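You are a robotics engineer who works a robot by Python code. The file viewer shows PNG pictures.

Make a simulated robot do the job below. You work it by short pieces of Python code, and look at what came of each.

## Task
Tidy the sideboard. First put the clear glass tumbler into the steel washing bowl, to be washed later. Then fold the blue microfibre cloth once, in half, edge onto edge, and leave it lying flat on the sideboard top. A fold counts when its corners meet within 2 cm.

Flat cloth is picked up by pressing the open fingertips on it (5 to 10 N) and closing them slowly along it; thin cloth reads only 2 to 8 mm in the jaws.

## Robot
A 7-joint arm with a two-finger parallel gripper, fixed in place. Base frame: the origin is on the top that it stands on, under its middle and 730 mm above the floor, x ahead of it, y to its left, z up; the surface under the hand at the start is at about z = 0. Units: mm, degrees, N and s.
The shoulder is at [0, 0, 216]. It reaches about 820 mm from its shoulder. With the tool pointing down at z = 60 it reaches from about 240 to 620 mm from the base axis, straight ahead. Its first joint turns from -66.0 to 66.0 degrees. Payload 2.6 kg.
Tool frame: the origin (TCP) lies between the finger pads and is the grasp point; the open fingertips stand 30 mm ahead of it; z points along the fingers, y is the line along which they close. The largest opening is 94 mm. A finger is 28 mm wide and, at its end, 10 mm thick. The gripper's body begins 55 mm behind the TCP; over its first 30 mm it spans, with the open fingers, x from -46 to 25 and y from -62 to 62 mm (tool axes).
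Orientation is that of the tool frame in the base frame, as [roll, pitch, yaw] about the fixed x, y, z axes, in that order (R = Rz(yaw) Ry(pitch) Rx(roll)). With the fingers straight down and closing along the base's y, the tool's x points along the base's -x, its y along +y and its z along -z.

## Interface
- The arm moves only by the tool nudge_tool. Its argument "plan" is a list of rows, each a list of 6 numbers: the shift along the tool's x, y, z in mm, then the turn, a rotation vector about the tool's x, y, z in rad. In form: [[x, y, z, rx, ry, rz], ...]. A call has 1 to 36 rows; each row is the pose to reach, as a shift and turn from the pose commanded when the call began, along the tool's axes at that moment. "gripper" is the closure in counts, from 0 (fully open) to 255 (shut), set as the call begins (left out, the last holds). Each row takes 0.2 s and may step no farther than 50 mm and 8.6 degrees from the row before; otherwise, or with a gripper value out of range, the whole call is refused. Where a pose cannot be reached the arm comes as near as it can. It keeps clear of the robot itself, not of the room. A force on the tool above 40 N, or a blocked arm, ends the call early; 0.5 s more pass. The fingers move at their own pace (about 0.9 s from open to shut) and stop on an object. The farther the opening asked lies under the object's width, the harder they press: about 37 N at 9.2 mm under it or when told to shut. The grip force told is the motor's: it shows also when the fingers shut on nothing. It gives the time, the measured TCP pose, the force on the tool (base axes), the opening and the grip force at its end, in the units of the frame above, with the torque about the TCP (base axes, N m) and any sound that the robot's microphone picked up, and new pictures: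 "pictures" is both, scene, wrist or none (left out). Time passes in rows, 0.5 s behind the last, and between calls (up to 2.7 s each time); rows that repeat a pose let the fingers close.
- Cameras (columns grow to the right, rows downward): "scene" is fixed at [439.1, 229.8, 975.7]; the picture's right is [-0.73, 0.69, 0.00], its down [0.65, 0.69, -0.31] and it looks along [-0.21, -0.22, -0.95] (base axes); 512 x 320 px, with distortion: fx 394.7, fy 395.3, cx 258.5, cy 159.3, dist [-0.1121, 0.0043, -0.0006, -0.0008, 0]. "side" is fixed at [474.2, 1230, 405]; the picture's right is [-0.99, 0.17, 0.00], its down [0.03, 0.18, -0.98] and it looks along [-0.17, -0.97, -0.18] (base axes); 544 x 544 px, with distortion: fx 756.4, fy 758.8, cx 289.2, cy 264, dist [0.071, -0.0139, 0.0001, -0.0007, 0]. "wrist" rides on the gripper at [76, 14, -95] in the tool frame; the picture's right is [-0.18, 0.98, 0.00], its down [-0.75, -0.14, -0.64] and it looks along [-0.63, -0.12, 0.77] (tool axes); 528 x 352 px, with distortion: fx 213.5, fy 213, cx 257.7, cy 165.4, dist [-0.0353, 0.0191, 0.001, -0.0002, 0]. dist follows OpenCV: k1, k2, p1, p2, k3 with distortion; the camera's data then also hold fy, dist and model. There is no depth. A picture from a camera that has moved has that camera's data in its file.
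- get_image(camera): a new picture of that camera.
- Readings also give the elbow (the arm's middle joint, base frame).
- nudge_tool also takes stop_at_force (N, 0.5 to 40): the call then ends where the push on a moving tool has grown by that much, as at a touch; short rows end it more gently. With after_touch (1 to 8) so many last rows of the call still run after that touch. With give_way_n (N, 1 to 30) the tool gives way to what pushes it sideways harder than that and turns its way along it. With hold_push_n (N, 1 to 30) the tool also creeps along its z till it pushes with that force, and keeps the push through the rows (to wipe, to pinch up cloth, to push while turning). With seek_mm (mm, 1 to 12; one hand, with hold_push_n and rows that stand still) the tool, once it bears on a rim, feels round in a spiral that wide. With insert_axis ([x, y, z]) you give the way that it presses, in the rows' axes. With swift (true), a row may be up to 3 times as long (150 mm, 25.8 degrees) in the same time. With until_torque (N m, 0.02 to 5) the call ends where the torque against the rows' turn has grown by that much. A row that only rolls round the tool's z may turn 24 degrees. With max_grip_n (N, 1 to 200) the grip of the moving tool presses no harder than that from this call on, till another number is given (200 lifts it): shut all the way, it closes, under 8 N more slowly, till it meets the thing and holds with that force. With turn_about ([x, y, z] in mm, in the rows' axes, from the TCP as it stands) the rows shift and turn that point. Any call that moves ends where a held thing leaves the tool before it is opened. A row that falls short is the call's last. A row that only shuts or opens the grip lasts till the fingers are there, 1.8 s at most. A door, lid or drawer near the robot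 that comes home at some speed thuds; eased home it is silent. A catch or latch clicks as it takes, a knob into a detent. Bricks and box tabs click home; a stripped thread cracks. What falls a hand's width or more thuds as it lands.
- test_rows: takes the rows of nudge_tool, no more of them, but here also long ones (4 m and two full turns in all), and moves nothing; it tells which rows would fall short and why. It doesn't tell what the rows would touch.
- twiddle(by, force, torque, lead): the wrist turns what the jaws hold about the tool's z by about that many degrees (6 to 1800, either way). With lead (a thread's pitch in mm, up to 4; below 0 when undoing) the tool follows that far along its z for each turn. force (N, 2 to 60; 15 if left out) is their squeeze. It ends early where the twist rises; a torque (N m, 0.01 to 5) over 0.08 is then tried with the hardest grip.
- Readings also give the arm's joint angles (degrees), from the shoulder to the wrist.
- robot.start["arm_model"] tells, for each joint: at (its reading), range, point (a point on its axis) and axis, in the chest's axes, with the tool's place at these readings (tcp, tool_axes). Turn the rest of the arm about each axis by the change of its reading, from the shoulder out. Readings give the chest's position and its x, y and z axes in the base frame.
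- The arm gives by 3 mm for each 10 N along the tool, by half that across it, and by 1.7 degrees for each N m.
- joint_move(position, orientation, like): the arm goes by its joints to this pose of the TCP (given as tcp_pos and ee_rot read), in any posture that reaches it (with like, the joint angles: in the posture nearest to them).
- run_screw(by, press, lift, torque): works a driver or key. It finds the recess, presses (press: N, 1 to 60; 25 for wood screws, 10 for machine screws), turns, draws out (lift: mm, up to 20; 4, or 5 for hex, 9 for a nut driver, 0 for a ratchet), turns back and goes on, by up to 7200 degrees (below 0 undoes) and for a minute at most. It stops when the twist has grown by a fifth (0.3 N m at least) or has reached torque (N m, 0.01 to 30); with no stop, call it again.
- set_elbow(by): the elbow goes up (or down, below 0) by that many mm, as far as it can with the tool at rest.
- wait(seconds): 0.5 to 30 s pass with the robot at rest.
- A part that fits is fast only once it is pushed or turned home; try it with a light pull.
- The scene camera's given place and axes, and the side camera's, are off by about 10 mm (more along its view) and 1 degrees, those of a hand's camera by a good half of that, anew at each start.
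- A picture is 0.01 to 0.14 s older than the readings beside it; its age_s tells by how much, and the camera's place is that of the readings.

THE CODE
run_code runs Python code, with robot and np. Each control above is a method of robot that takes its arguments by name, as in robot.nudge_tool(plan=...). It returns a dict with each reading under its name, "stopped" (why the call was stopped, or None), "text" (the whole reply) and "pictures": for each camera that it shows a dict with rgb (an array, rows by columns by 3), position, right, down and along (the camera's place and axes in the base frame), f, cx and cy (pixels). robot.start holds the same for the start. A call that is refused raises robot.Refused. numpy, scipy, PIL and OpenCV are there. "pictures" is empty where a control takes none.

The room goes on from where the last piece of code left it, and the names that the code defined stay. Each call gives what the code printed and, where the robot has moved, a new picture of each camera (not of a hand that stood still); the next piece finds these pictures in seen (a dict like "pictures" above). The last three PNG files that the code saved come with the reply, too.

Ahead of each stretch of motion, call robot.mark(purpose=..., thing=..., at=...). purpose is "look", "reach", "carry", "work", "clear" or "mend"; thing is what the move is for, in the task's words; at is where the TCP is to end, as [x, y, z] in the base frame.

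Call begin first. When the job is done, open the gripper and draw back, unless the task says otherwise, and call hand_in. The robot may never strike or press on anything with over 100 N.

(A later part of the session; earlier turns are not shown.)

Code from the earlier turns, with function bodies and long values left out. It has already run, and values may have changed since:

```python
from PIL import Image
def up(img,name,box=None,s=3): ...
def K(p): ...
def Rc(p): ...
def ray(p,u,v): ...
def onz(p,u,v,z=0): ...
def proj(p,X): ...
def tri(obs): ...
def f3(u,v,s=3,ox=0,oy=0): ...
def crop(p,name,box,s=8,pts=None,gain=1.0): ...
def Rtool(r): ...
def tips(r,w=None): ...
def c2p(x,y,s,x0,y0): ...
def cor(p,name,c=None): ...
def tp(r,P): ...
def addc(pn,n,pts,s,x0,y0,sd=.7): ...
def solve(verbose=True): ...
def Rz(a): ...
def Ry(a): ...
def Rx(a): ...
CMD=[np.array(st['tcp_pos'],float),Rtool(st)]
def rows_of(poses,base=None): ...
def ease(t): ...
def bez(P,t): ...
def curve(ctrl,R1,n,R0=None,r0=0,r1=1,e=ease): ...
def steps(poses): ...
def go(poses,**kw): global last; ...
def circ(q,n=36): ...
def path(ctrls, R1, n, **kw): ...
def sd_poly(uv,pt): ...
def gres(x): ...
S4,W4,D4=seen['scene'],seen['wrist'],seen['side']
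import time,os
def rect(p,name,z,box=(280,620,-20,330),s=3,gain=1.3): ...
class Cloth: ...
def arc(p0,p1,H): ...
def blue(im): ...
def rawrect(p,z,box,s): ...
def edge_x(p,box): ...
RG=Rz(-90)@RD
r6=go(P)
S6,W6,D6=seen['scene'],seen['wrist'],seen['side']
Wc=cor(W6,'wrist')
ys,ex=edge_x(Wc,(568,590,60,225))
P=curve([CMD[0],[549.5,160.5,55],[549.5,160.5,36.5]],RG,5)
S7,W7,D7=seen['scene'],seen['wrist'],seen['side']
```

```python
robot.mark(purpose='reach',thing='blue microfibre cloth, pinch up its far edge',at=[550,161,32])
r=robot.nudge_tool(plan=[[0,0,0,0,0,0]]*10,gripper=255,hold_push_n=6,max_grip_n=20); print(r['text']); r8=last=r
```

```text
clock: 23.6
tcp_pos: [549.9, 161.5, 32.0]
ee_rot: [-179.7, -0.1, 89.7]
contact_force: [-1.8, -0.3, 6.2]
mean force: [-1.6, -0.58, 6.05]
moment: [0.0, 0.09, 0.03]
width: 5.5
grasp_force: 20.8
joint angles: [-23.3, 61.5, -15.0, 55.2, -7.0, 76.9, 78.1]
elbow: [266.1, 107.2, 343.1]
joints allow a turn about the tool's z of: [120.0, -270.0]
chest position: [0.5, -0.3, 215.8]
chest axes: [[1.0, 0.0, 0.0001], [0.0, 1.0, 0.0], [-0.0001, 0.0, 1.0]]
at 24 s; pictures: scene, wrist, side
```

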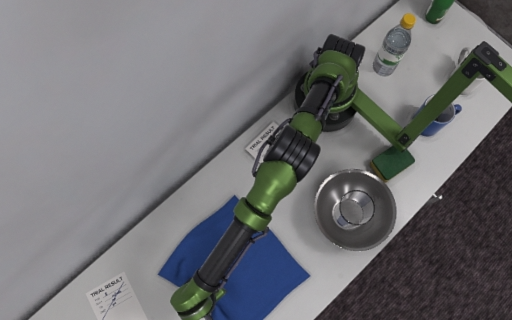

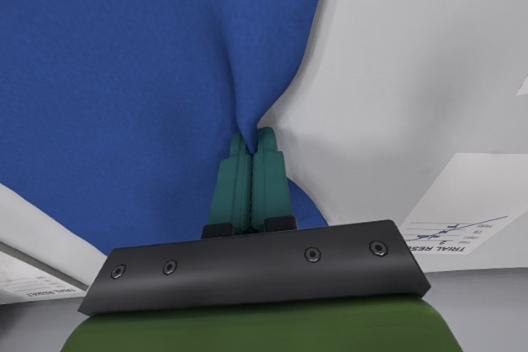

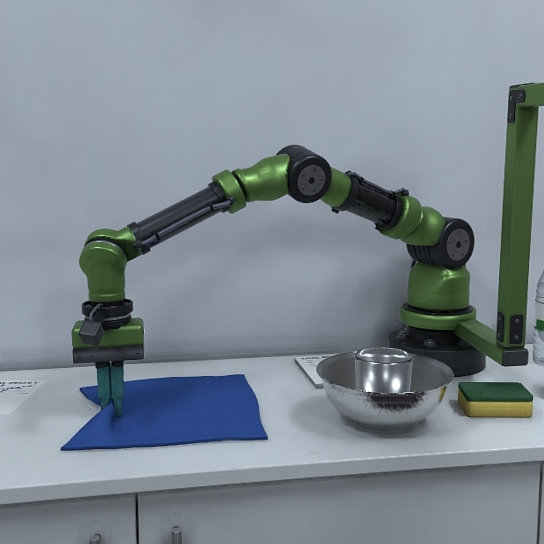

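```python
S8,W8,D8=seen['scene'],seen['wrist'],seen['side']
crop(W8,'a.png',(170,0,370,240),5,None,1.8)
crop(D8,'b.png',(50,355,280,465),7,None,1.5)
rect(cor(S8,'scene'),'c.png',3.7,box=(300,640,-20,330))
```

```text
at 24 s; pictures: a.png, b.png, c.png
```

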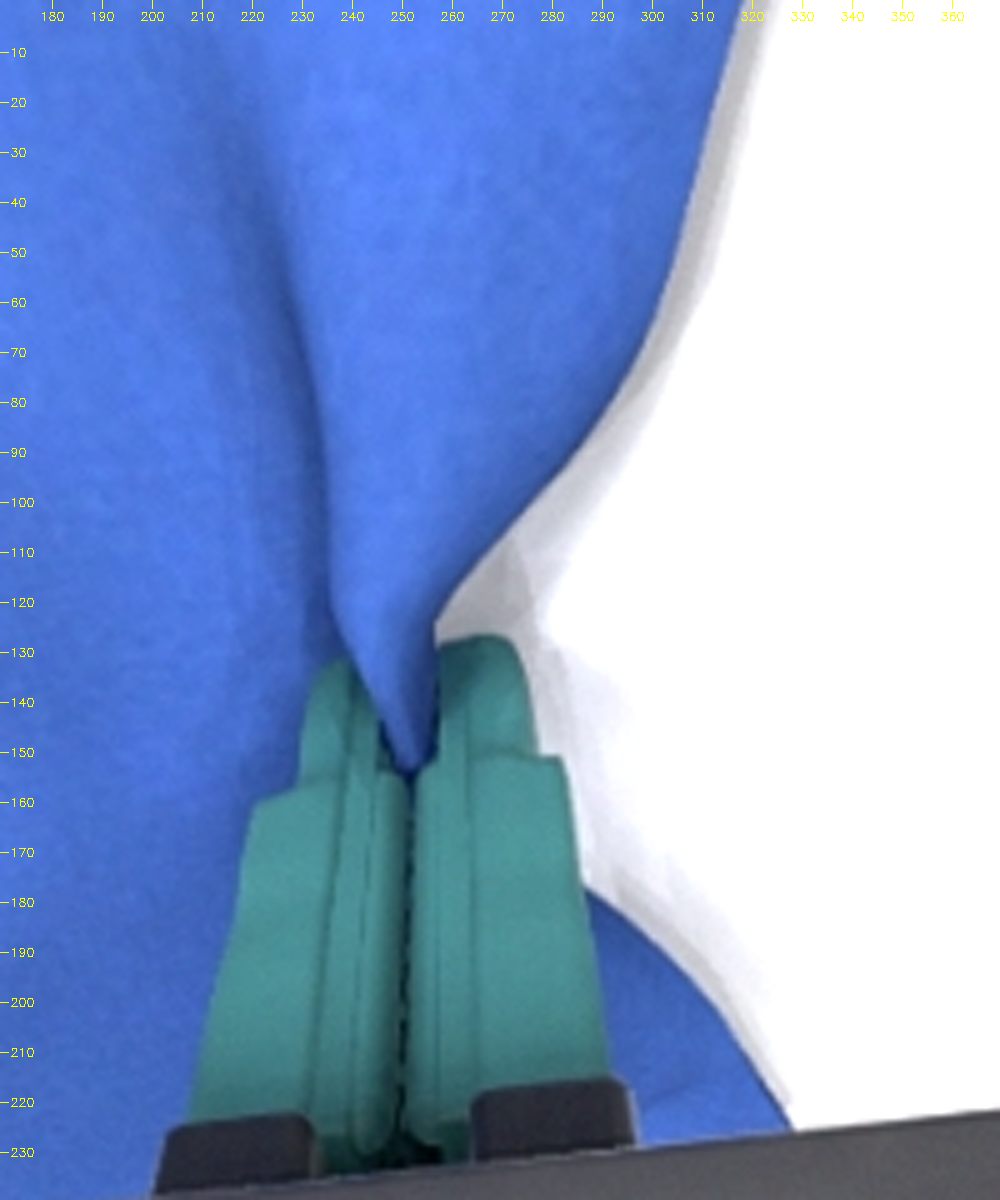

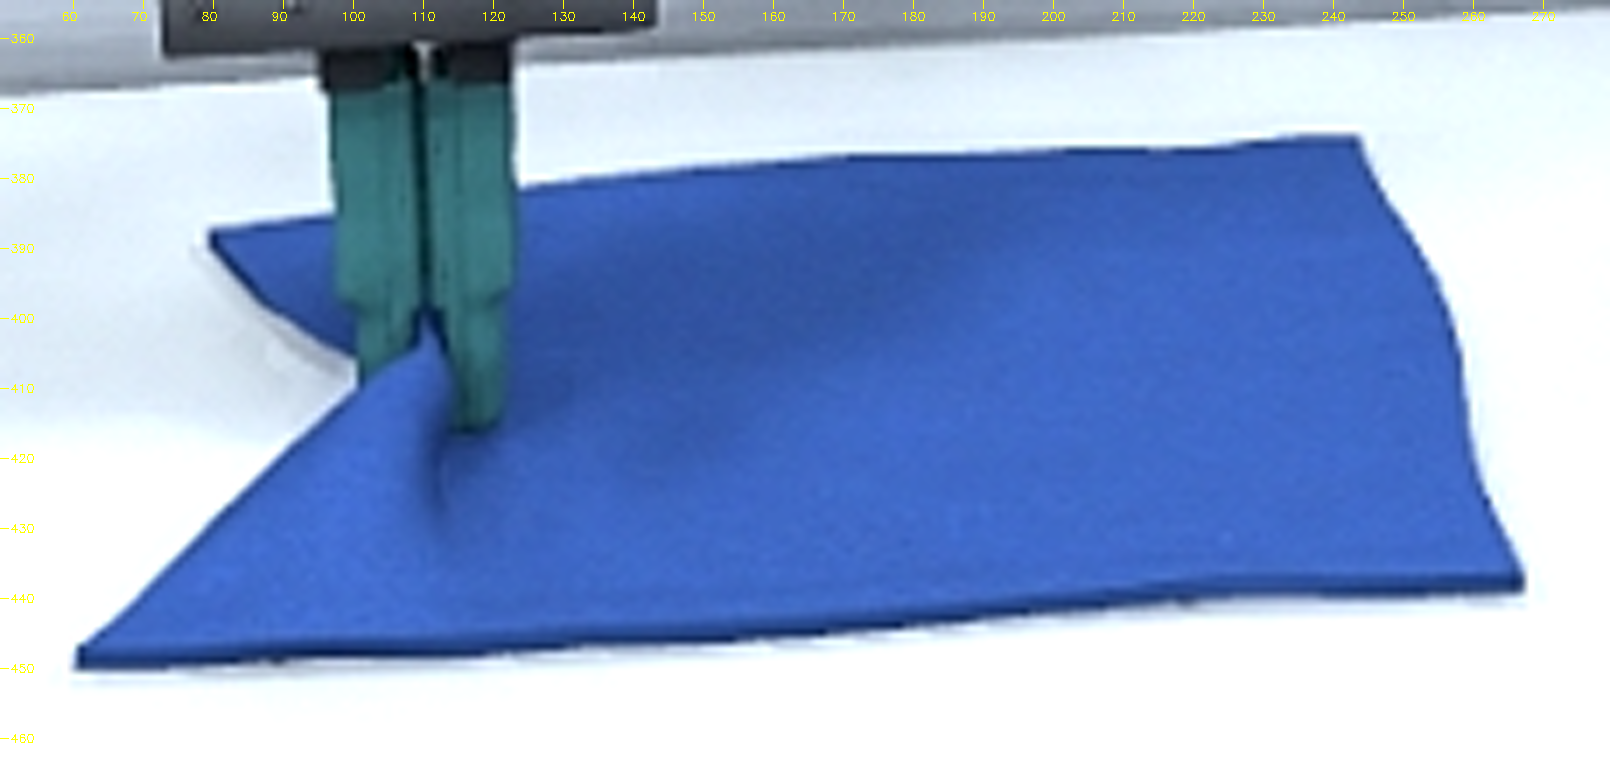

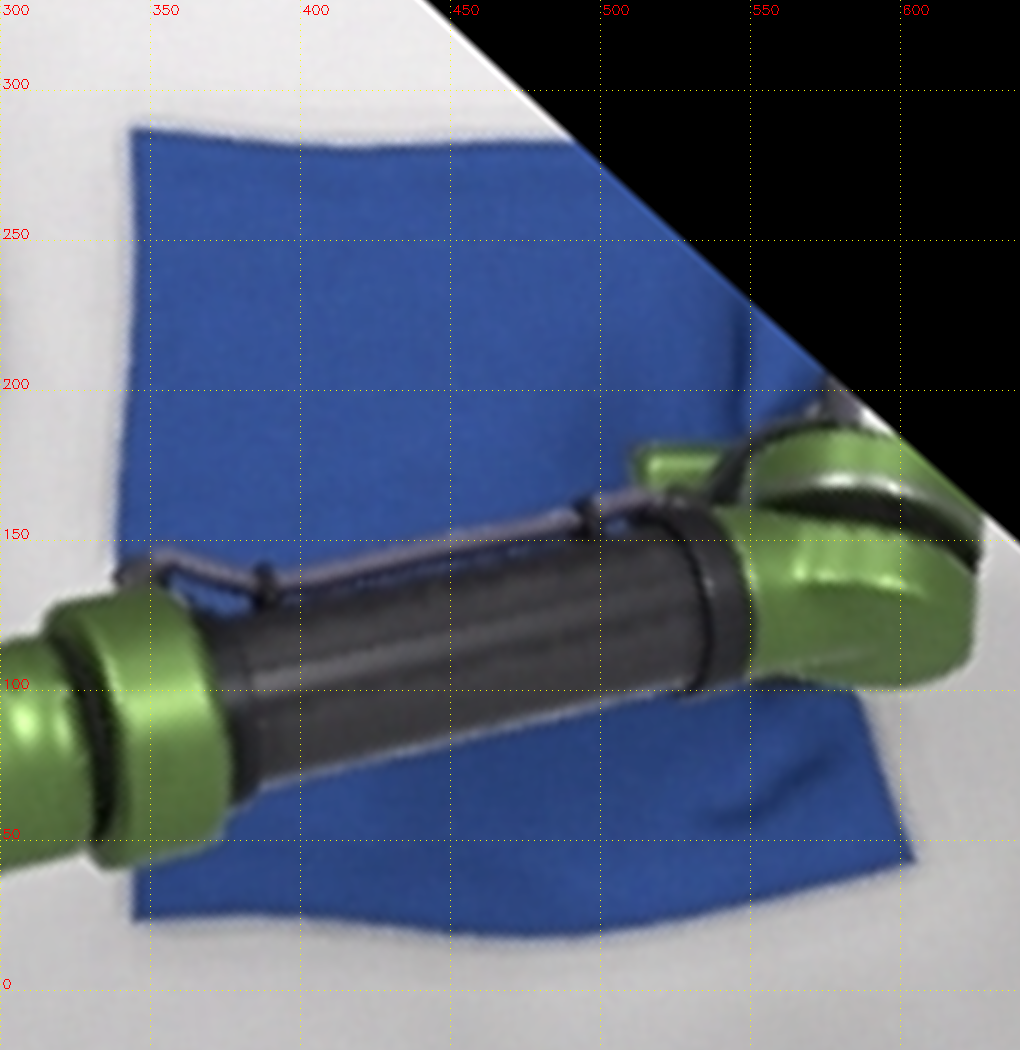

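```python
import shutil,importlib.util
print([ (k,shutil.which(k)) for k in('gcc','cc','clang')], [(k,importlib.util.find_spec(k) is not None) for k in('numba','matplotlib')])
Dc=cor(D8,'side')
for n,xy in(('C',(78,646)),('D',(209,231)),('A',(1360,136)),('B',(1524,573))):
    print(n,onz(Dc,*c2p(*xy,7,50,355),3.7))
Dc=cor(D4,'side')
for n,xy in(('C',(78,643)),('D',(176,165)),('A',(1320,91)),('B',(1515,523))):
    print('before',n,onz(Dc,*c2p(*xy,7,70,360),3.7))
```

```text
[('gcc', None), ('cc', None), ('clang', None)] [('numba', False), ('matplotlib', False)]
C [605.9 270.    3.7]
D [603.9  43.2   3.7]
A [343.1  23.6   3.7]
B [342.5 285.7   3.7]
before C [579.7 289.2   3.7]
before D [582.   26.1   3.7]
before A [318.7  20.3   3.7]
before B [316.9 283.    3.7]
at 24 s; pictures: none, as the robot has not moved
```

```python
src='''
import numpy as np, cv2
f32=np.float32
class BC:
    def __init__(s,n,Lg,shear,mu,Lx=.265,Ly=.264,damp=2.5,x0=.316,y0=.025,ks=120.):
        s.n=n; s.B=B=len(Lg); s.hx=Lx/(n-1); s.hy=Ly/(n-1); s.h=h=s.hx
        s.Bk=(9.81*np.array(Lg)**3).astype(f32); s.ks=f32(ks); s.kd=(ks*np.array(shear)).astype(f32); s.mu=np.array(mu,f32); s.damp=damp
        I,J=np.meshgrid(range(n),range(n),indexing='ij')
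        s.x=np.repeat(np.stack([x0+I*s.hx,y0+J*s.hy,0*I])[...,None],B,3).astype(f32); s.v=0*s.x
        w=np.ones(n); w[[0,-1]]=.6; s.im=(1/(np.outer(w,w)*h*h))[None,:,:,None].astype(f32)
        s.dt=min(h*.022*np.sqrt(120/ks), .14*h*h/np.sqrt(s.Bk.max())); s.floor=np.zeros((n,n,B),f32); s.layer=False
    def force(s):
        x=s.x+s.v*f32(s.dt*.3); F=np.zeros_like(x); A=slice(None); lo=slice(0,-1); hi=slice(1,None)
        for a,b,l0,k,ax in(((A,hi,A),(A,lo,A),s.hx,s.ks,1),((A,A,hi),(A,A,lo),s.hy,s.ks,2),((A,hi,hi),(A,lo,lo),np.hypot(s.hx,s.hy),s.kd,0),((A,hi,lo),(A,lo,hi),np.hypot(s.hx,s.hy),s.kd,0)):
            d=x[a]-x[b]; l=np.sqrt(d[0]*d[0]+d[1]*d[1]+d[2]*d[2])+f32(1e-9); u=d/l; e=l-f32(l0)
            f=u*(k*e)
            if ax:
                p=(A,hi,A) if ax==1 else (A,A,hi); q=(A,lo,A) if ax==1 else (A,A,lo)
                u1,u0=u[p],u[q]; c=np.clip(u1[0]*u0[0]+u1[1]*u0[1]+u1[2]*u0[2],-.98,.9999); g=s.Bk/f32(l0)*np.arccos(c)/np.sqrt(1-c*c)
                f[p]-=g*(u0-c*u1); f[q]-=g*(u1-c*u0)
            F[a]-=f; F[b]+=f
        t=(x[:,1:,1:]+x[:,:-1,:-1]-x[:,1:,:-1]-x[:,:-1,1:])*(s.Bk/f32(s.h**2))
        F[:,1:,1:]-=t;F[:,:-1,:-1]-=t;F[:,1:,:-1]+=t;F[:,:-1,1:]+=t
        return F
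    def run(s,T,pin=None,f=None):
        dt=f32(s.dt); N=int(T/s.dt)
        for k in range(N):
            s.v*=f32(1-s.damp*dt); s.v+=s.force()*(s.im*dt); s.v[2]-=f32(9.81)*dt
            pen=np.maximum((s.floor-s.x[2])/dt-s.v[2],0); s.v[2]+=pen
            vt=np.hypot(s.v[0],s.v[1])+f32(1e-9); s.v[:2]*=np.maximum(0,1-s.mu*pen/vt)
            if pin is not None:
                if k%20==0: tgt=f(min(1,(k+20)/N)); vp=(tgt-s.x[:,pin[0],pin[1]])/(20*dt)
                s.v[:,pin[0],pin[1]]=vp
            s.x+=s.v*dt
    def draw(s,b,W=240,txt='',X=None):
        x=(s.x if X is None else X)[...,b].reshape(3,-1).T; n=s.n; id=np.arange(n*n).reshape(n,n)
        Q=np.stack([id[:-1,:-1],id[1:,:-1],id[1:,1:],id[:-1,1:]],-1).reshape(-1,4)
        im=np.full((W+110,W,3),235,np.uint8); sc=W/.36
        for view in(0,1):
            key=(x[Q,2].mean(1)+1e-4*(Q[:,0]//n)) if view==0 else x[Q,1].mean(1)
            for t in Q[np.argsort(key)]:
                nn=np.cross(x[t[2]]-x[t[0]],x[t[3]]-x[t[1]]); nn/=np.linalg.norm(nn)+1e-12; g=.5+.5*abs(nn[2])
                col=np.array((60,90,220) if nn[2 if view==0 else 1]>0 else (220,140,60))*g
                P=np.stack([(x[t,0]-.27)*sc,(W-(x[t,1]+.03)*sc) if view==0 else W+105-x[t,2]*sc],1).astype(np.int32)
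                cv2.fillPoly(im,[P],col.tolist()); cv2.polylines(im,[P],True,(col*.7).tolist())
        for i,t in enumerate(txt.split('|')): cv2.putText(im,t,(2,12+13*i),0,.4,(0,0,0),1)
        return im
def sheet(ims,k):
    while len(ims)%k: ims.append(ims[0]*0+255)
    return np.vstack([np.hstack(ims[i:i+k]) for i in range(0,len(ims),k)])
def pinch(c):
    n=c.n; m=n//2; r=(n-1)//10; cols=[m] if r==1 else [m-1,m,m+1]
    rows=list(range(n-1-2*r,n)); pin=(np.repeat(rows,len(cols)),np.tile(cols,len(rows)))
    X0=c.x[:,pin[0],pin[1]].copy(); L=r*c.hx; u=((pin[0]-(n-1-r))/r)[:,None]; xm=X0[0].mean()
    def f(t):
        a=t*np.radians(84); X=X0.copy(); X[0]=xm+u*L*np.cos(a)+t*(.001); X[2]=(1-abs(u))*L*np.sin(a); return X
    c.run(1.5,pin,f); c.run(.2,pin,lambda t:f(1)); return pin
'''
open('bc.py','w').write(src); exec(src)
import itertools
par=list(itertools.product((.012,.017,.023,.03),(.001,.004,.015,.06,.3),(.6,)))
t0=time.time(); c=BC(11,*zip(*par)); X00=c.x.copy(); pin=pinch(c); print(time.time()-t0)
ims=[]
for b,p in enumerate(par):
    d=(c.x-X00)[...,b]*1000
    ims.append(c.draw(b,txt='Lg%g sh%g|C %.0f %.0f B %.0f'%(p[0]*1000,p[1],d[0,-1,-1],d[1,-1,-1],d[0,0,-1])))
Image.fromarray(sheet(ims,5)).save('a.png')
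```

```text
2.5142934322357178
at 24 s; pictures: a.png
```

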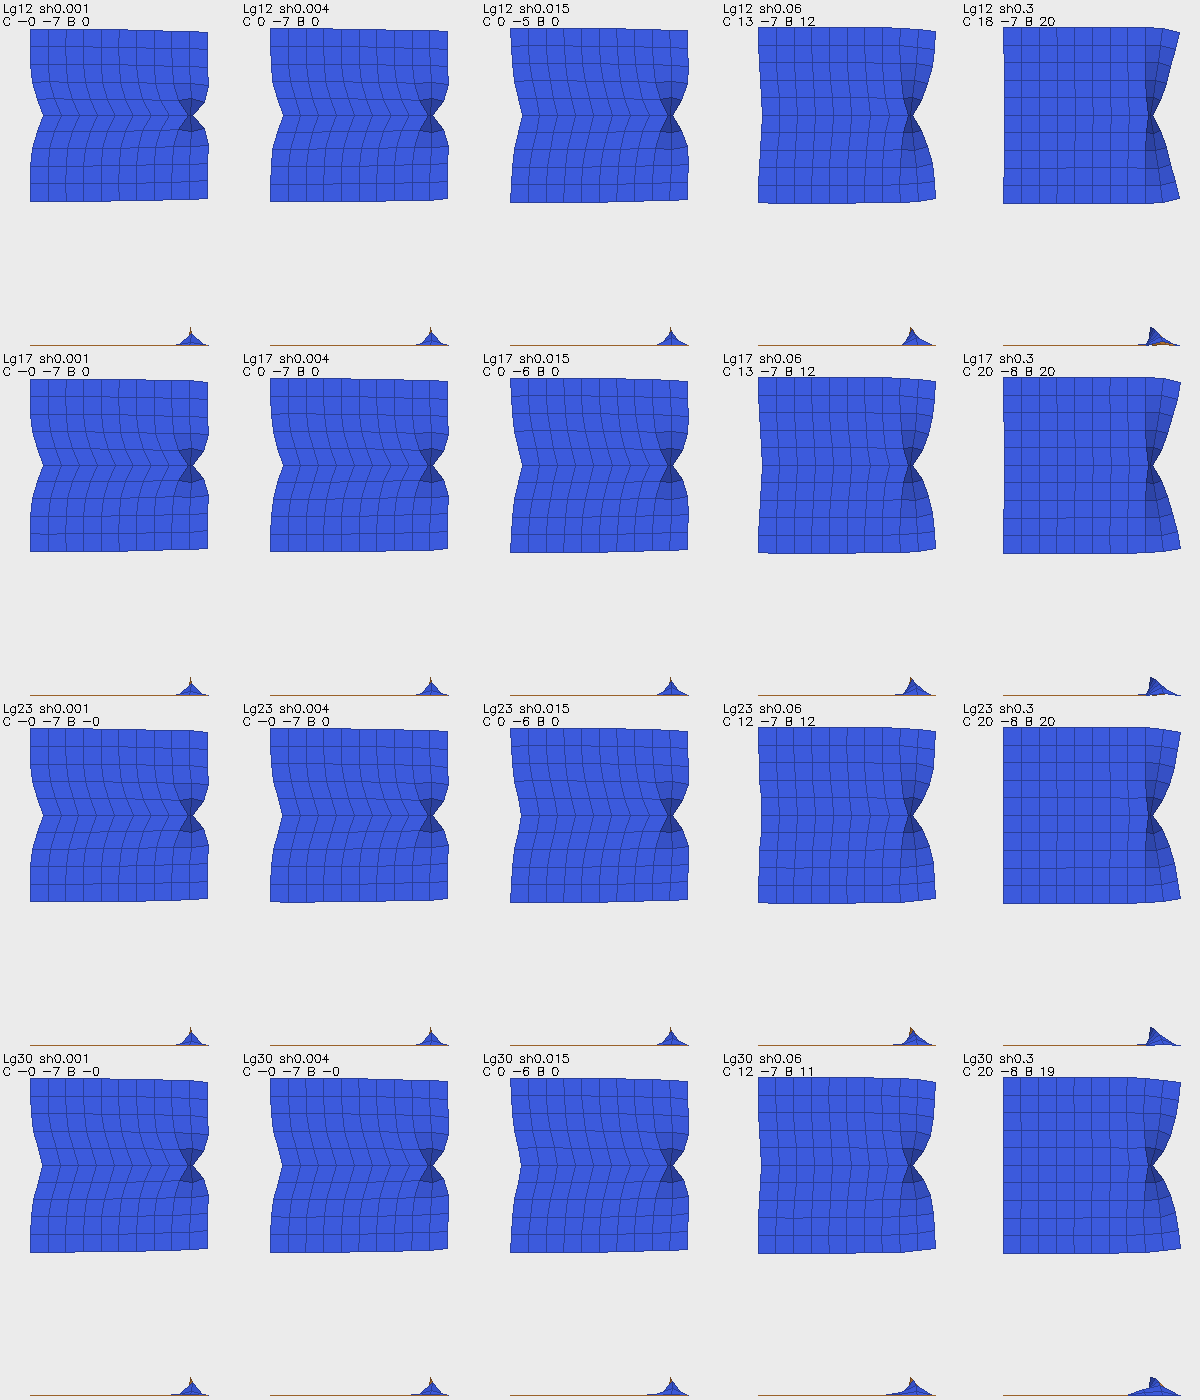

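```python
src=src.replace("f=u*(k*e)","f=u*(k*np.maximum(e,e*s.cr))").replace("s.layer=False","s.cr=f32(1)")
exec(src)
par=list(itertools.product((.012,.02,.03),(.5,),(.6,),(1,.1,.03,.01,.003)))
ims=[]
for n in(11,):
    t0=time.time(); L_,s_,m_,cr=zip(*par); c=BC(n,L_,s_,m_,ks=500.); c.cr=np.array(cr,f32); X00=c.x.copy(); pin=pinch(c); print(time.time()-t0)
    for b,p in enumerate(par):
        d=(c.x-X00)[...,b]*1000
        ims.append(c.draw(b,W=280,txt='Lg%g cr%g|C %.0f %.0f B %.0f'%(p[0]*1000,p[3],d[0,-1,-1],d[1,-1,-1],d[0,0,-1])))
Image.fromarray(sheet(ims,5)).save('a.png')
```

```text
3.76037859916687
at 24 s; pictures: a.png
```

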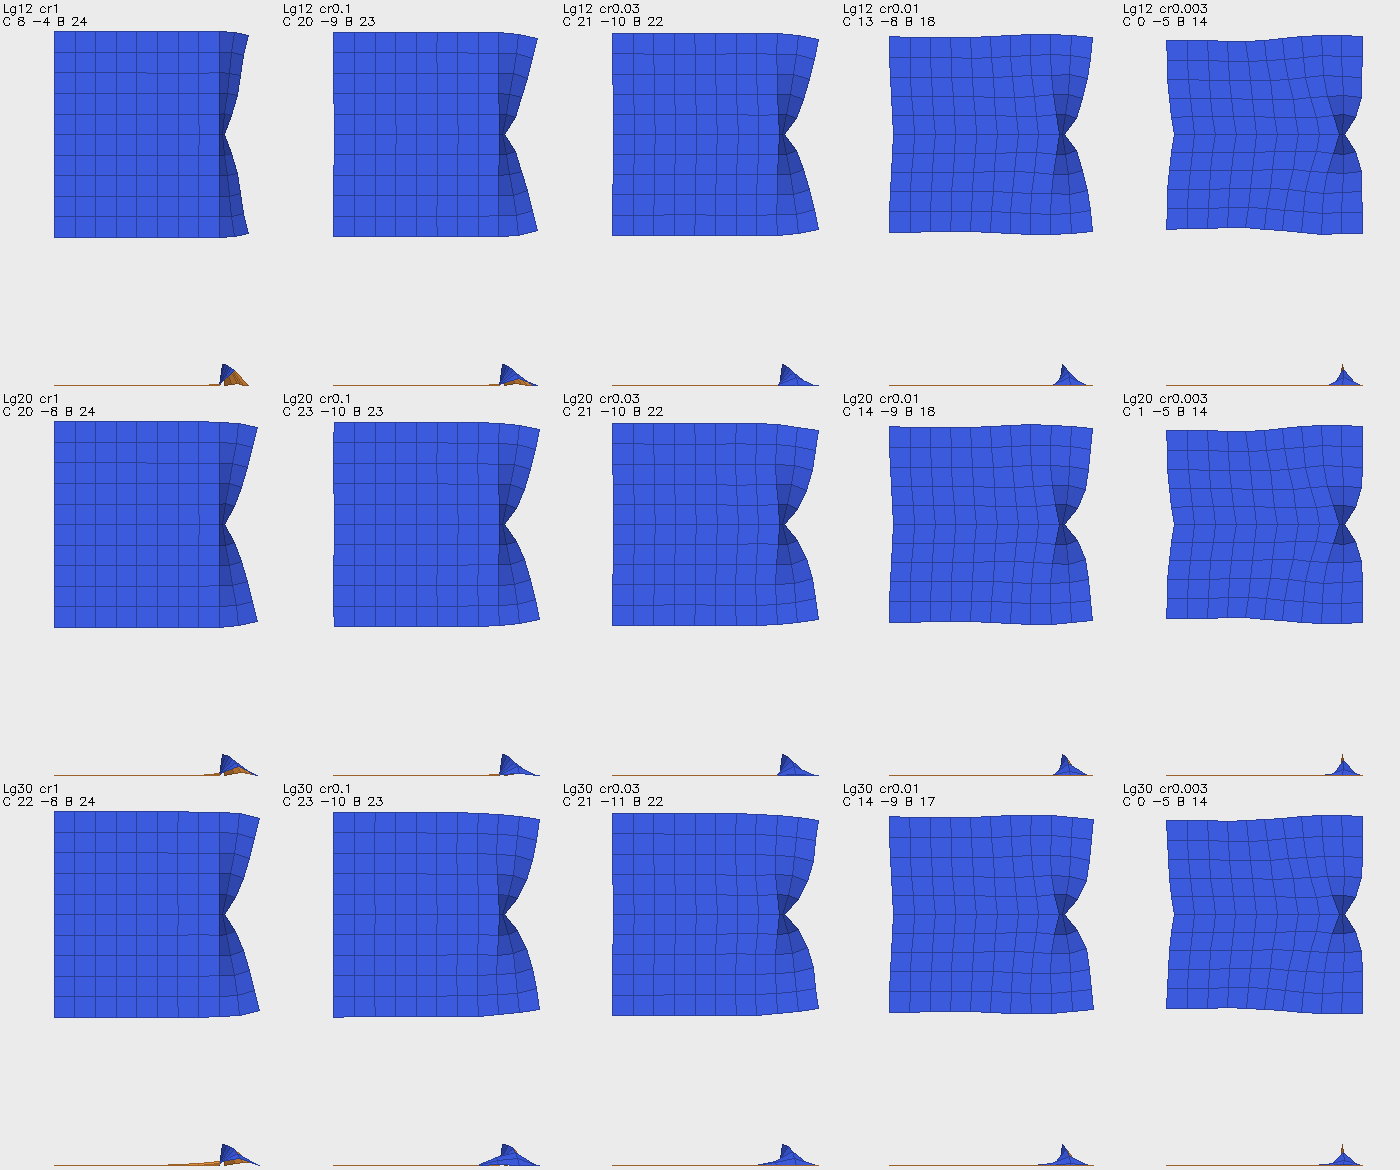

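```python
def mkfold(c,pin,traj):
    X0=c.x[:,pin[0],pin[1]].copy(); tip=np.array([.5535,X0[1].mean(),0.])[:,None,None]; rel=X0-tip
    def f(t):
        x,z,th=traj(t); cs_,sn=np.cos(th),np.sin(th)
        return np.stack([x+cs_*rel[0]-sn*rel[2],X0[1],z+sn*rel[0]+cs_*rel[2]]).astype(f32)
    return f
mats=[(.014,.05),(.02,.05),(.027,.05),(.02,1.)]
arcs=[(.04,45),(.08,0),(.08,45),(.12,45),(.16,45),(.08,80)]
par=[m+a for m in mats for a in arcs]; A_=np.array(par)
t0=time.time(); c=BC(11,A_[:,0],[.5]*len(par),[.5]*len(par),ks=400.); c.cr=A_[:,1].astype(f32); pin=pinch(c)
def traj(t):
    a=np.pi*ease(t); x=.5535+(.392-.5535)*(1-np.cos(a))/2
    return x+0*A_[:,2],A_[:,2]*np.sin(a)+.012*a/np.pi,np.radians(A_[:,3])*ease(t)
f=mkfold(c,pin,traj); c.run(1.5,pin,lambda t:f(t/2)); Xm=c.x.copy(); c.run(1.5,pin,lambda t:f(.5+t/2)); c.run(.3,pin,lambda t:f(1)); Xe=c.x.copy(); c.run(1)
print(time.time()-t0)
def errs(c,X=None):
    X=c.x if X is None else X
    return (X[:2,-1,-1]-X[:2,0,-1])*1000
e=errs(c)
Image.fromarray(sheet([c.draw(b,txt='Lg%g cr%g H%g th%g|%.0f %.0f'%(p[0]*1000,p[1],p[2]*1000,p[3],e[0,b],e[1,b])) for b,p in enumerate(par)],6)).save('a.png')
Image.fromarray(sheet([c.draw(b,X=Xm) for b,p in enumerate(par)],6)).save('b.png')
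```

```text
18.94213604927063
at 24 s; pictures: a.png, b.png
```

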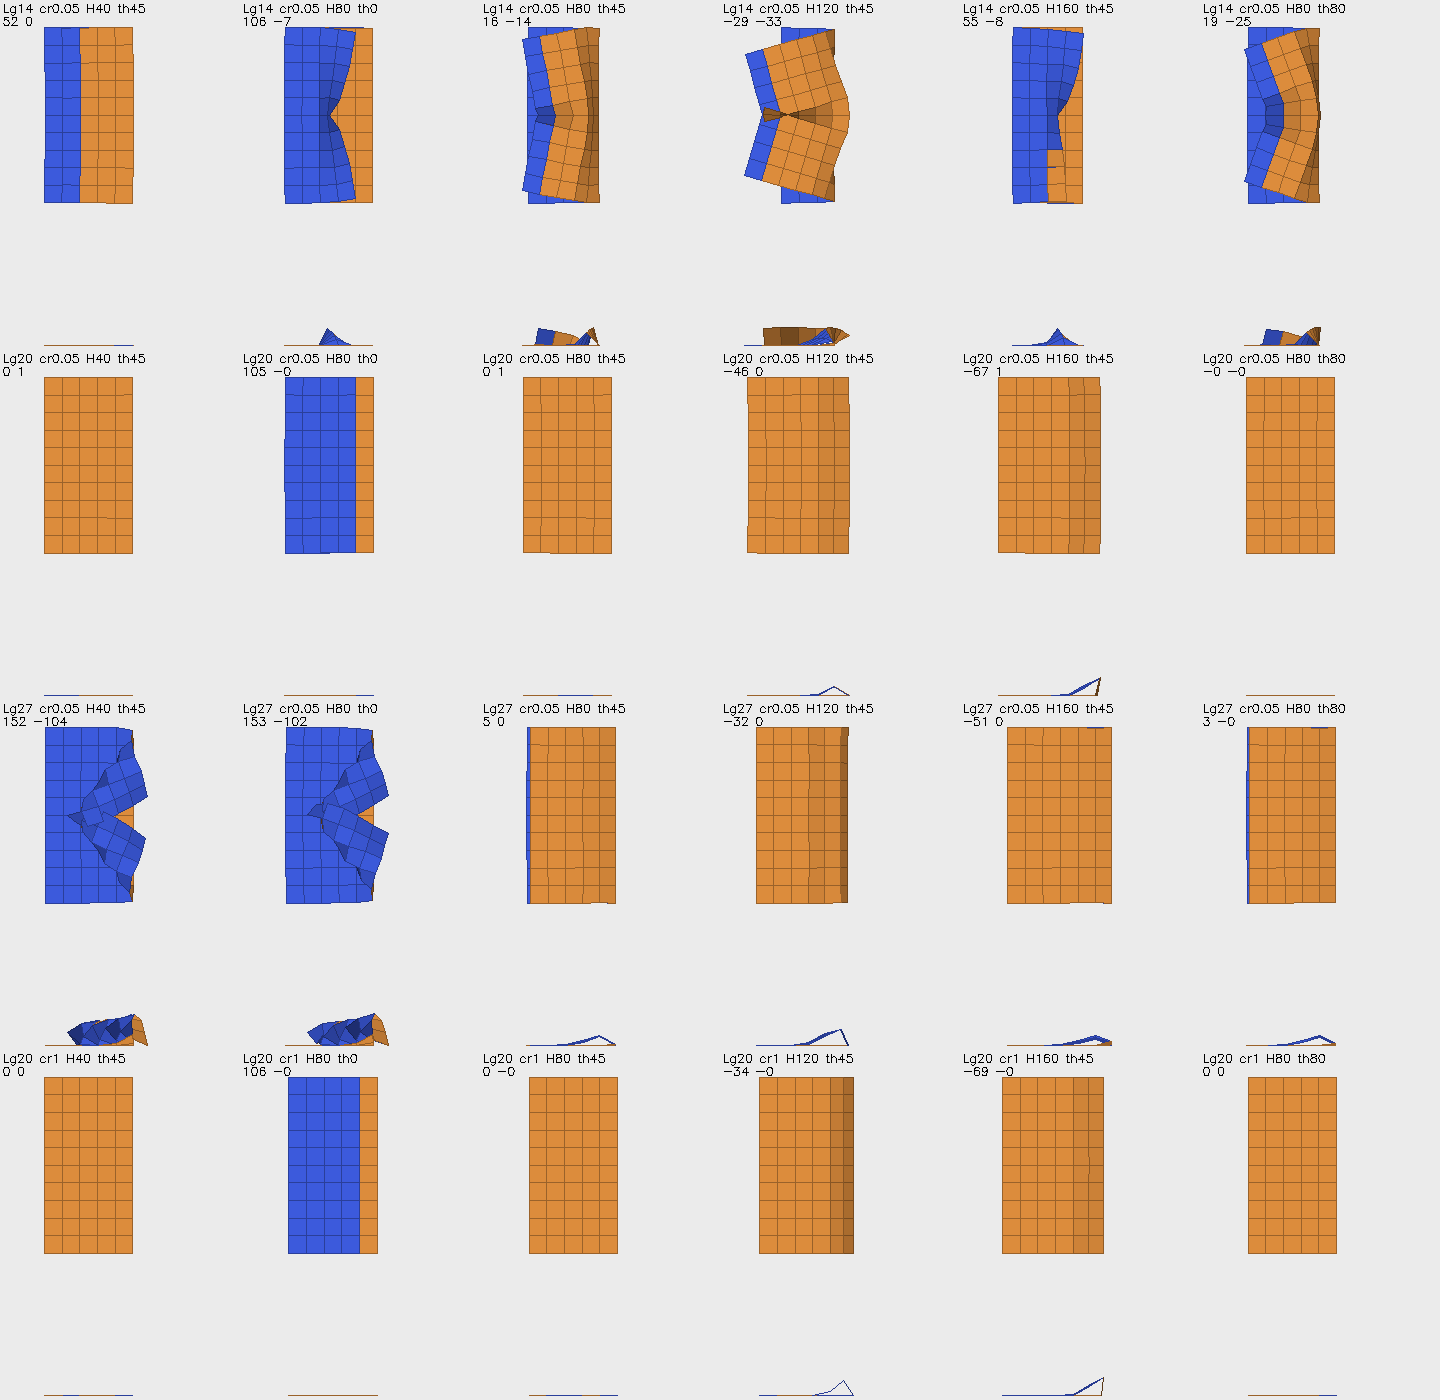

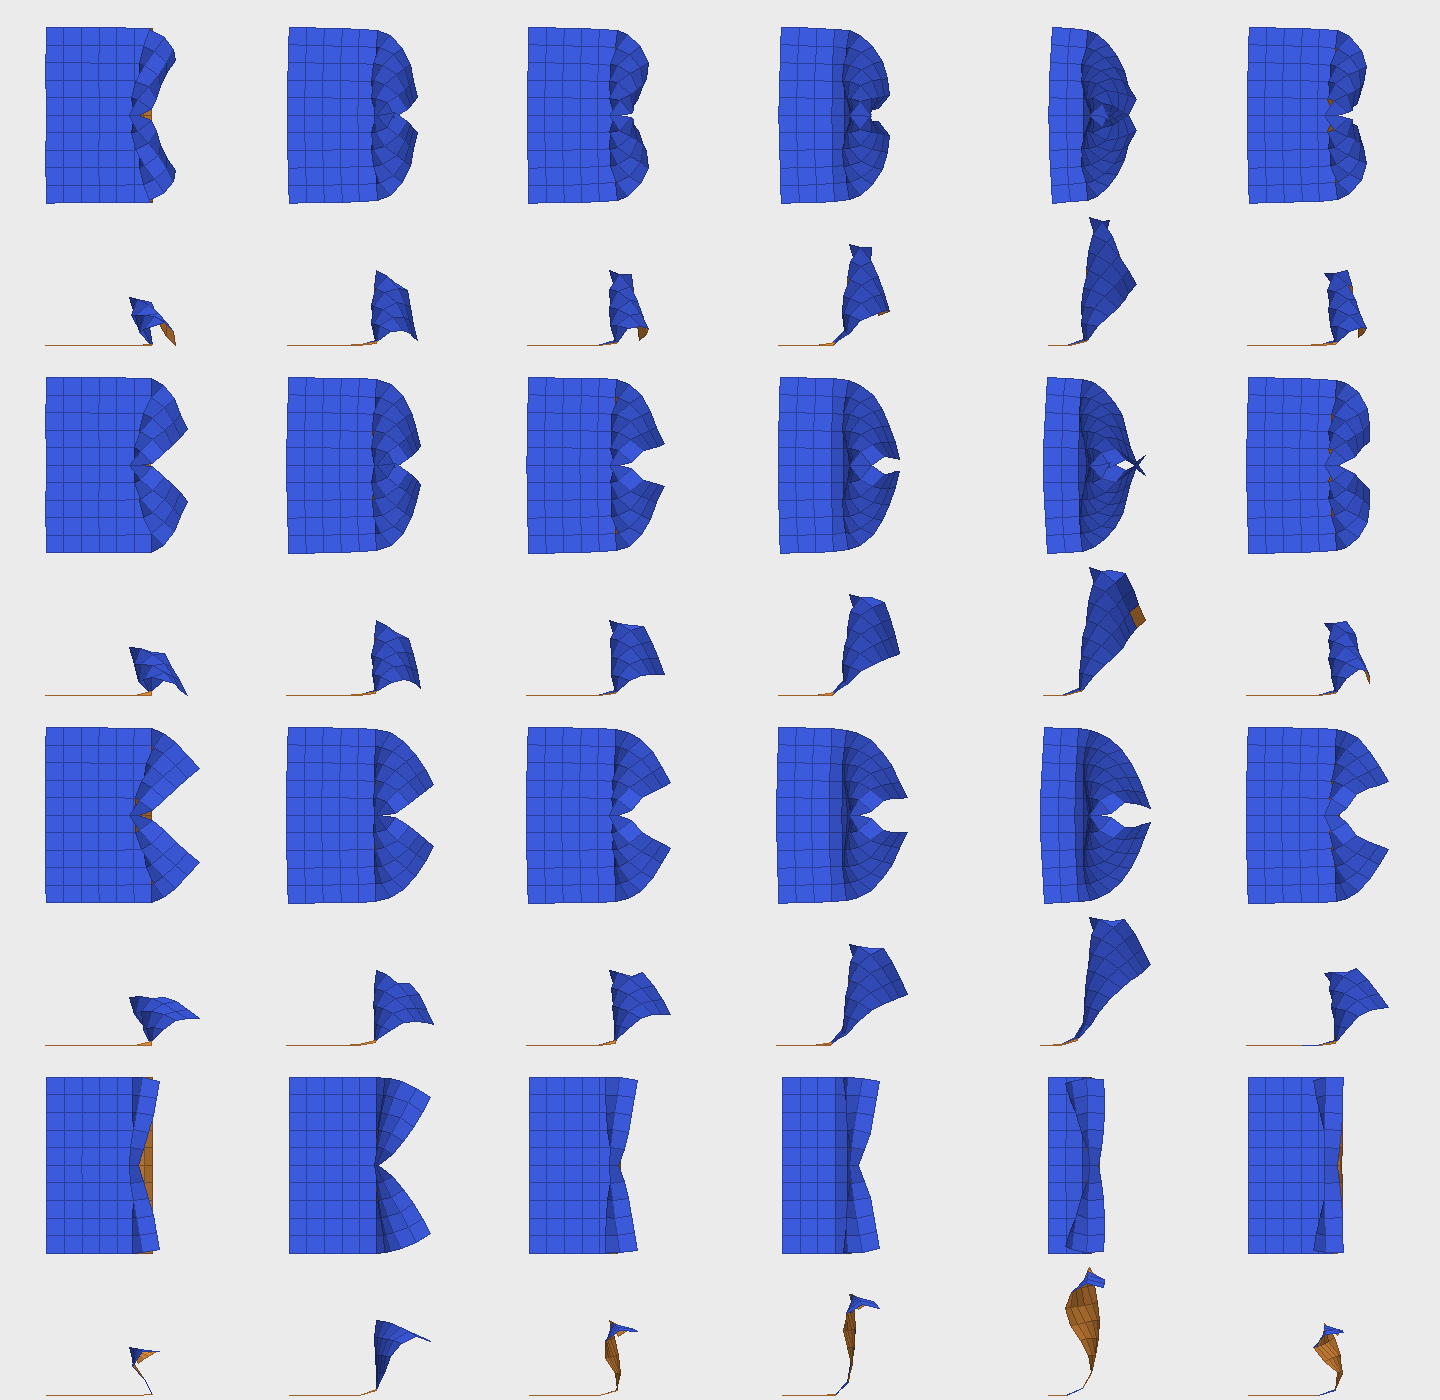

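```python
mats=[(.016,.05),(.02,.03),(.025,.03),(.02,.2),(.016,.3)]
arcs=[(.06,45,.012,1),(.08,30,.012,1),(.08,45,.012,1),(.08,45,.012,.5),(.08,50,.035,1),(.08,70,.02,1)]
par=[m+a for m in mats for a in arcs]; A_=np.array(par)
t0=time.time(); c=BC(11,A_[:,0],[.5]*len(par),[.45]*len(par),ks=400.); c.cr=A_[:,1].astype(f32); pin=pinch(c)
def traj(t):
    a=np.pi*ease(t); xe=.392+(A_[:,4]-.012)*.4; x=.5535+(xe-.5535)*(1-np.cos(a))/2
    return x,A_[:,2]*np.sin(a)*(1-A_[:,4]*5)+A_[:,4]*a/np.pi,np.radians(A_[:,3])*ease(np.minimum(1,t/A_[:,5]))
f=mkfold(c,pin,traj); c.run(3,pin,f); c.run(.3,pin,lambda t:f(1)); Xe=c.x.copy(); c.damp=40; c.run(1.2); c.damp=6; c.run(.8)
print(time.time()-t0); e=errs(c)
Image.fromarray(sheet([c.draw(b,W=220,txt='Lg%g cr%g H%g th%g z%g r%g|%.0f %.0f'%(p[0]*1000,p[1],p[2]*1000,p[3],p[4]*1000,p[5],e[0,b],e[1,b])) for b,p in enumerate(par)],6)).save('a.png')
Image.fromarray(sheet([c.draw(b,W=220,X=Xe) for b,p in enumerate(par)],6)).save('b.png')
```

```text
24.651132822036743
at 24 s; pictures: a.png, b.png
```

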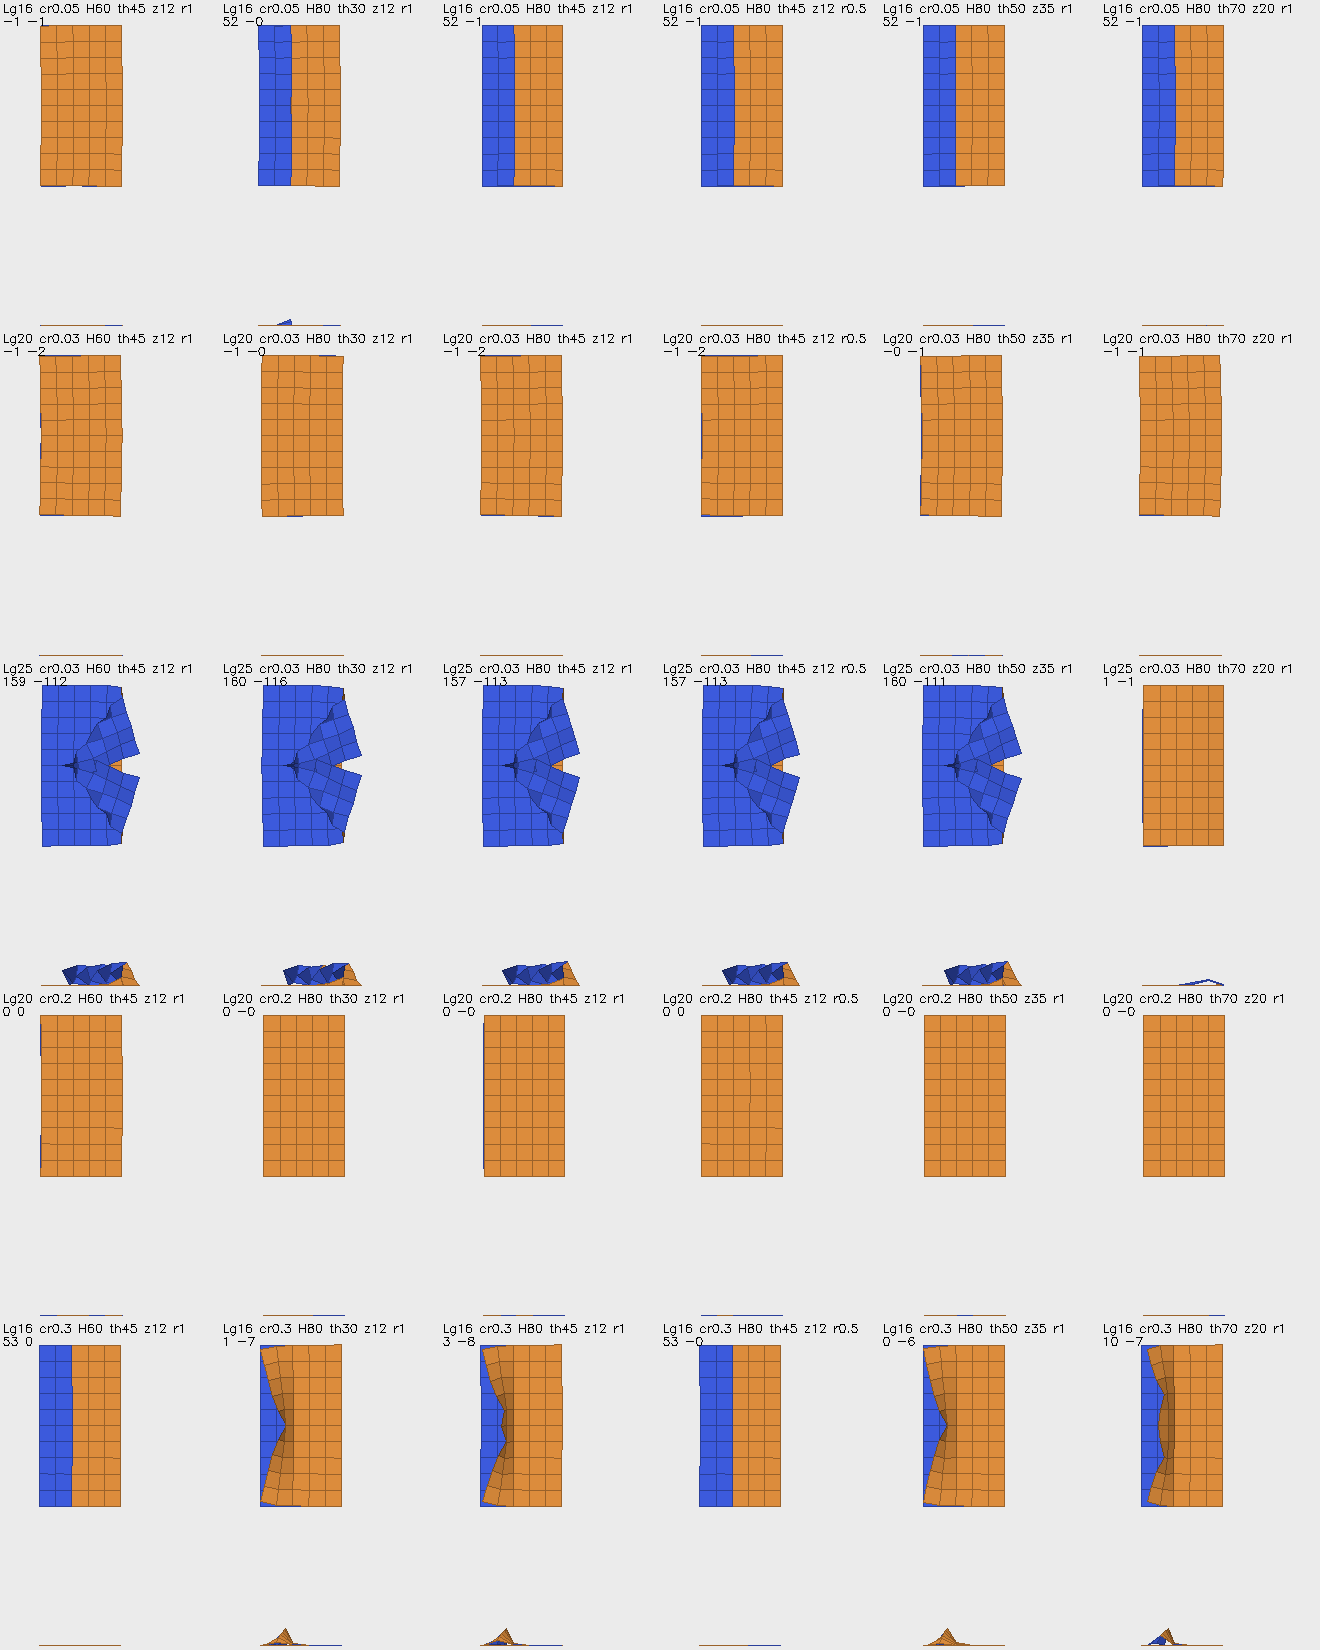

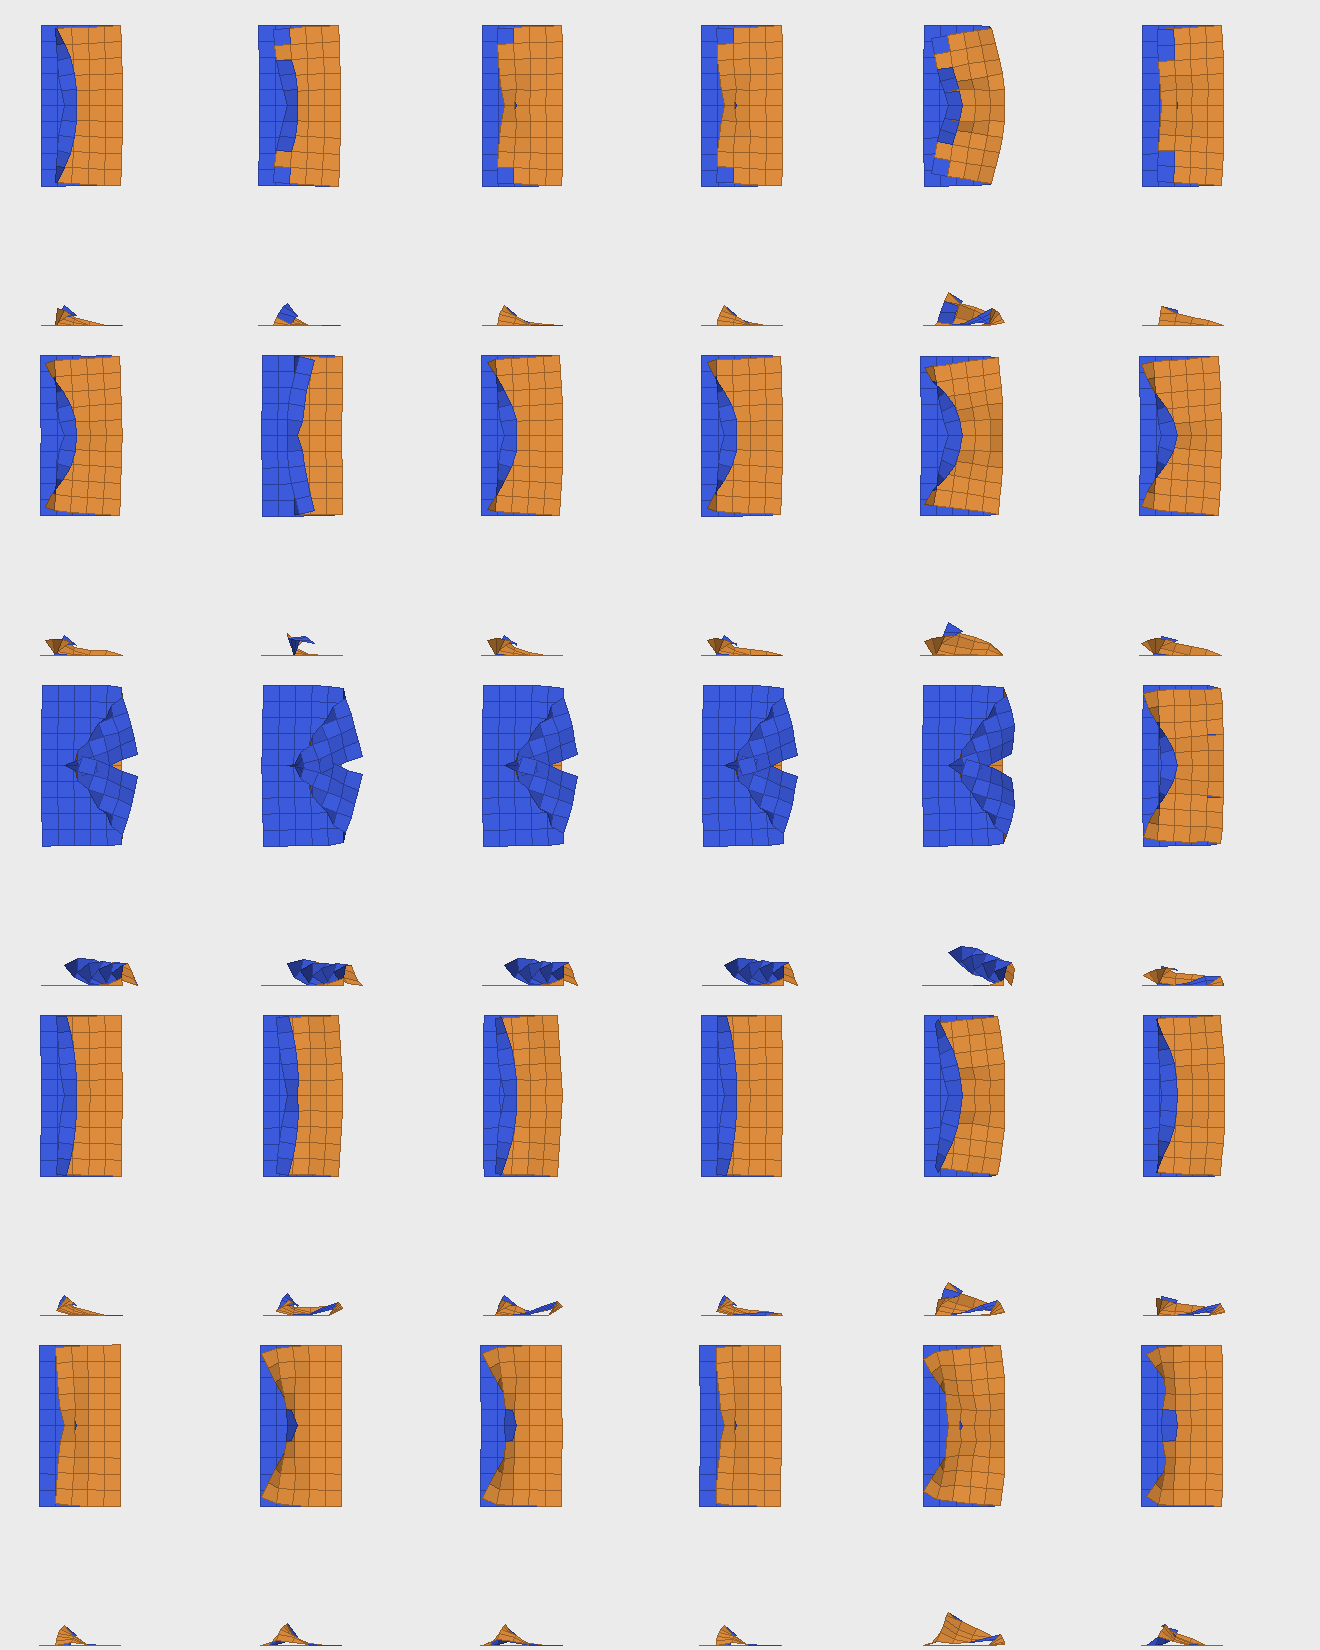

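```python
CMD[:]=[np.array(r8['tcp_pos'])+[0,0,-1.5],Rtool(r8)]
def tippose(x,y,z,th):
    R=Ry(-th)@RG; return (np.array([x,y,z])-30*R[:,2],R)
P=[]
for i in range(1,12):
    f=ease(i/11); a=np.pi/2*f
    P.append(tippose(469+81*np.cos(a),161.5-3*f,2+75*np.sin(a),40*f))
print(steps(P)); print(robot.test_rows(plan=rows_of(P+[tippose(430,157,65,60),tippose(392,156,15,47)]))['text'])
robot.mark(purpose='work',thing='fold the blue microfibre cloth in half',at=[370,156,36])
r9=go(P)
```

```text
(np.float64(18.126045946478726), np.float64(5.439519158527419))
every row is in reach
clock: 26.2
tcp_pos: [450.3, 158.7, 99.4]
ee_rot: [139.8, 0.2, 90.4]
contact_force: [-0.3, 0.6, -0.6]
moment: [-0.02, 0.04, 0.02]
width: 4.9
grasp_force: 19.8
joint angles: [-60.2, 30.3, -40.0, 119.7, 4.7, 0.0, 115.3]
elbow: [101.7, 143.2, 474.9]
joints allow a turn about the tool's z of: [210.0, -360.0]
chest position: [0.5, -0.3, 215.8]
chest axes: [[1.0, 0.0, 0.0], [0.0, 1.0, 0.0], [0.0, 0.0, 1.0]]
at 26 s; pictures: scene, wrist, side
```

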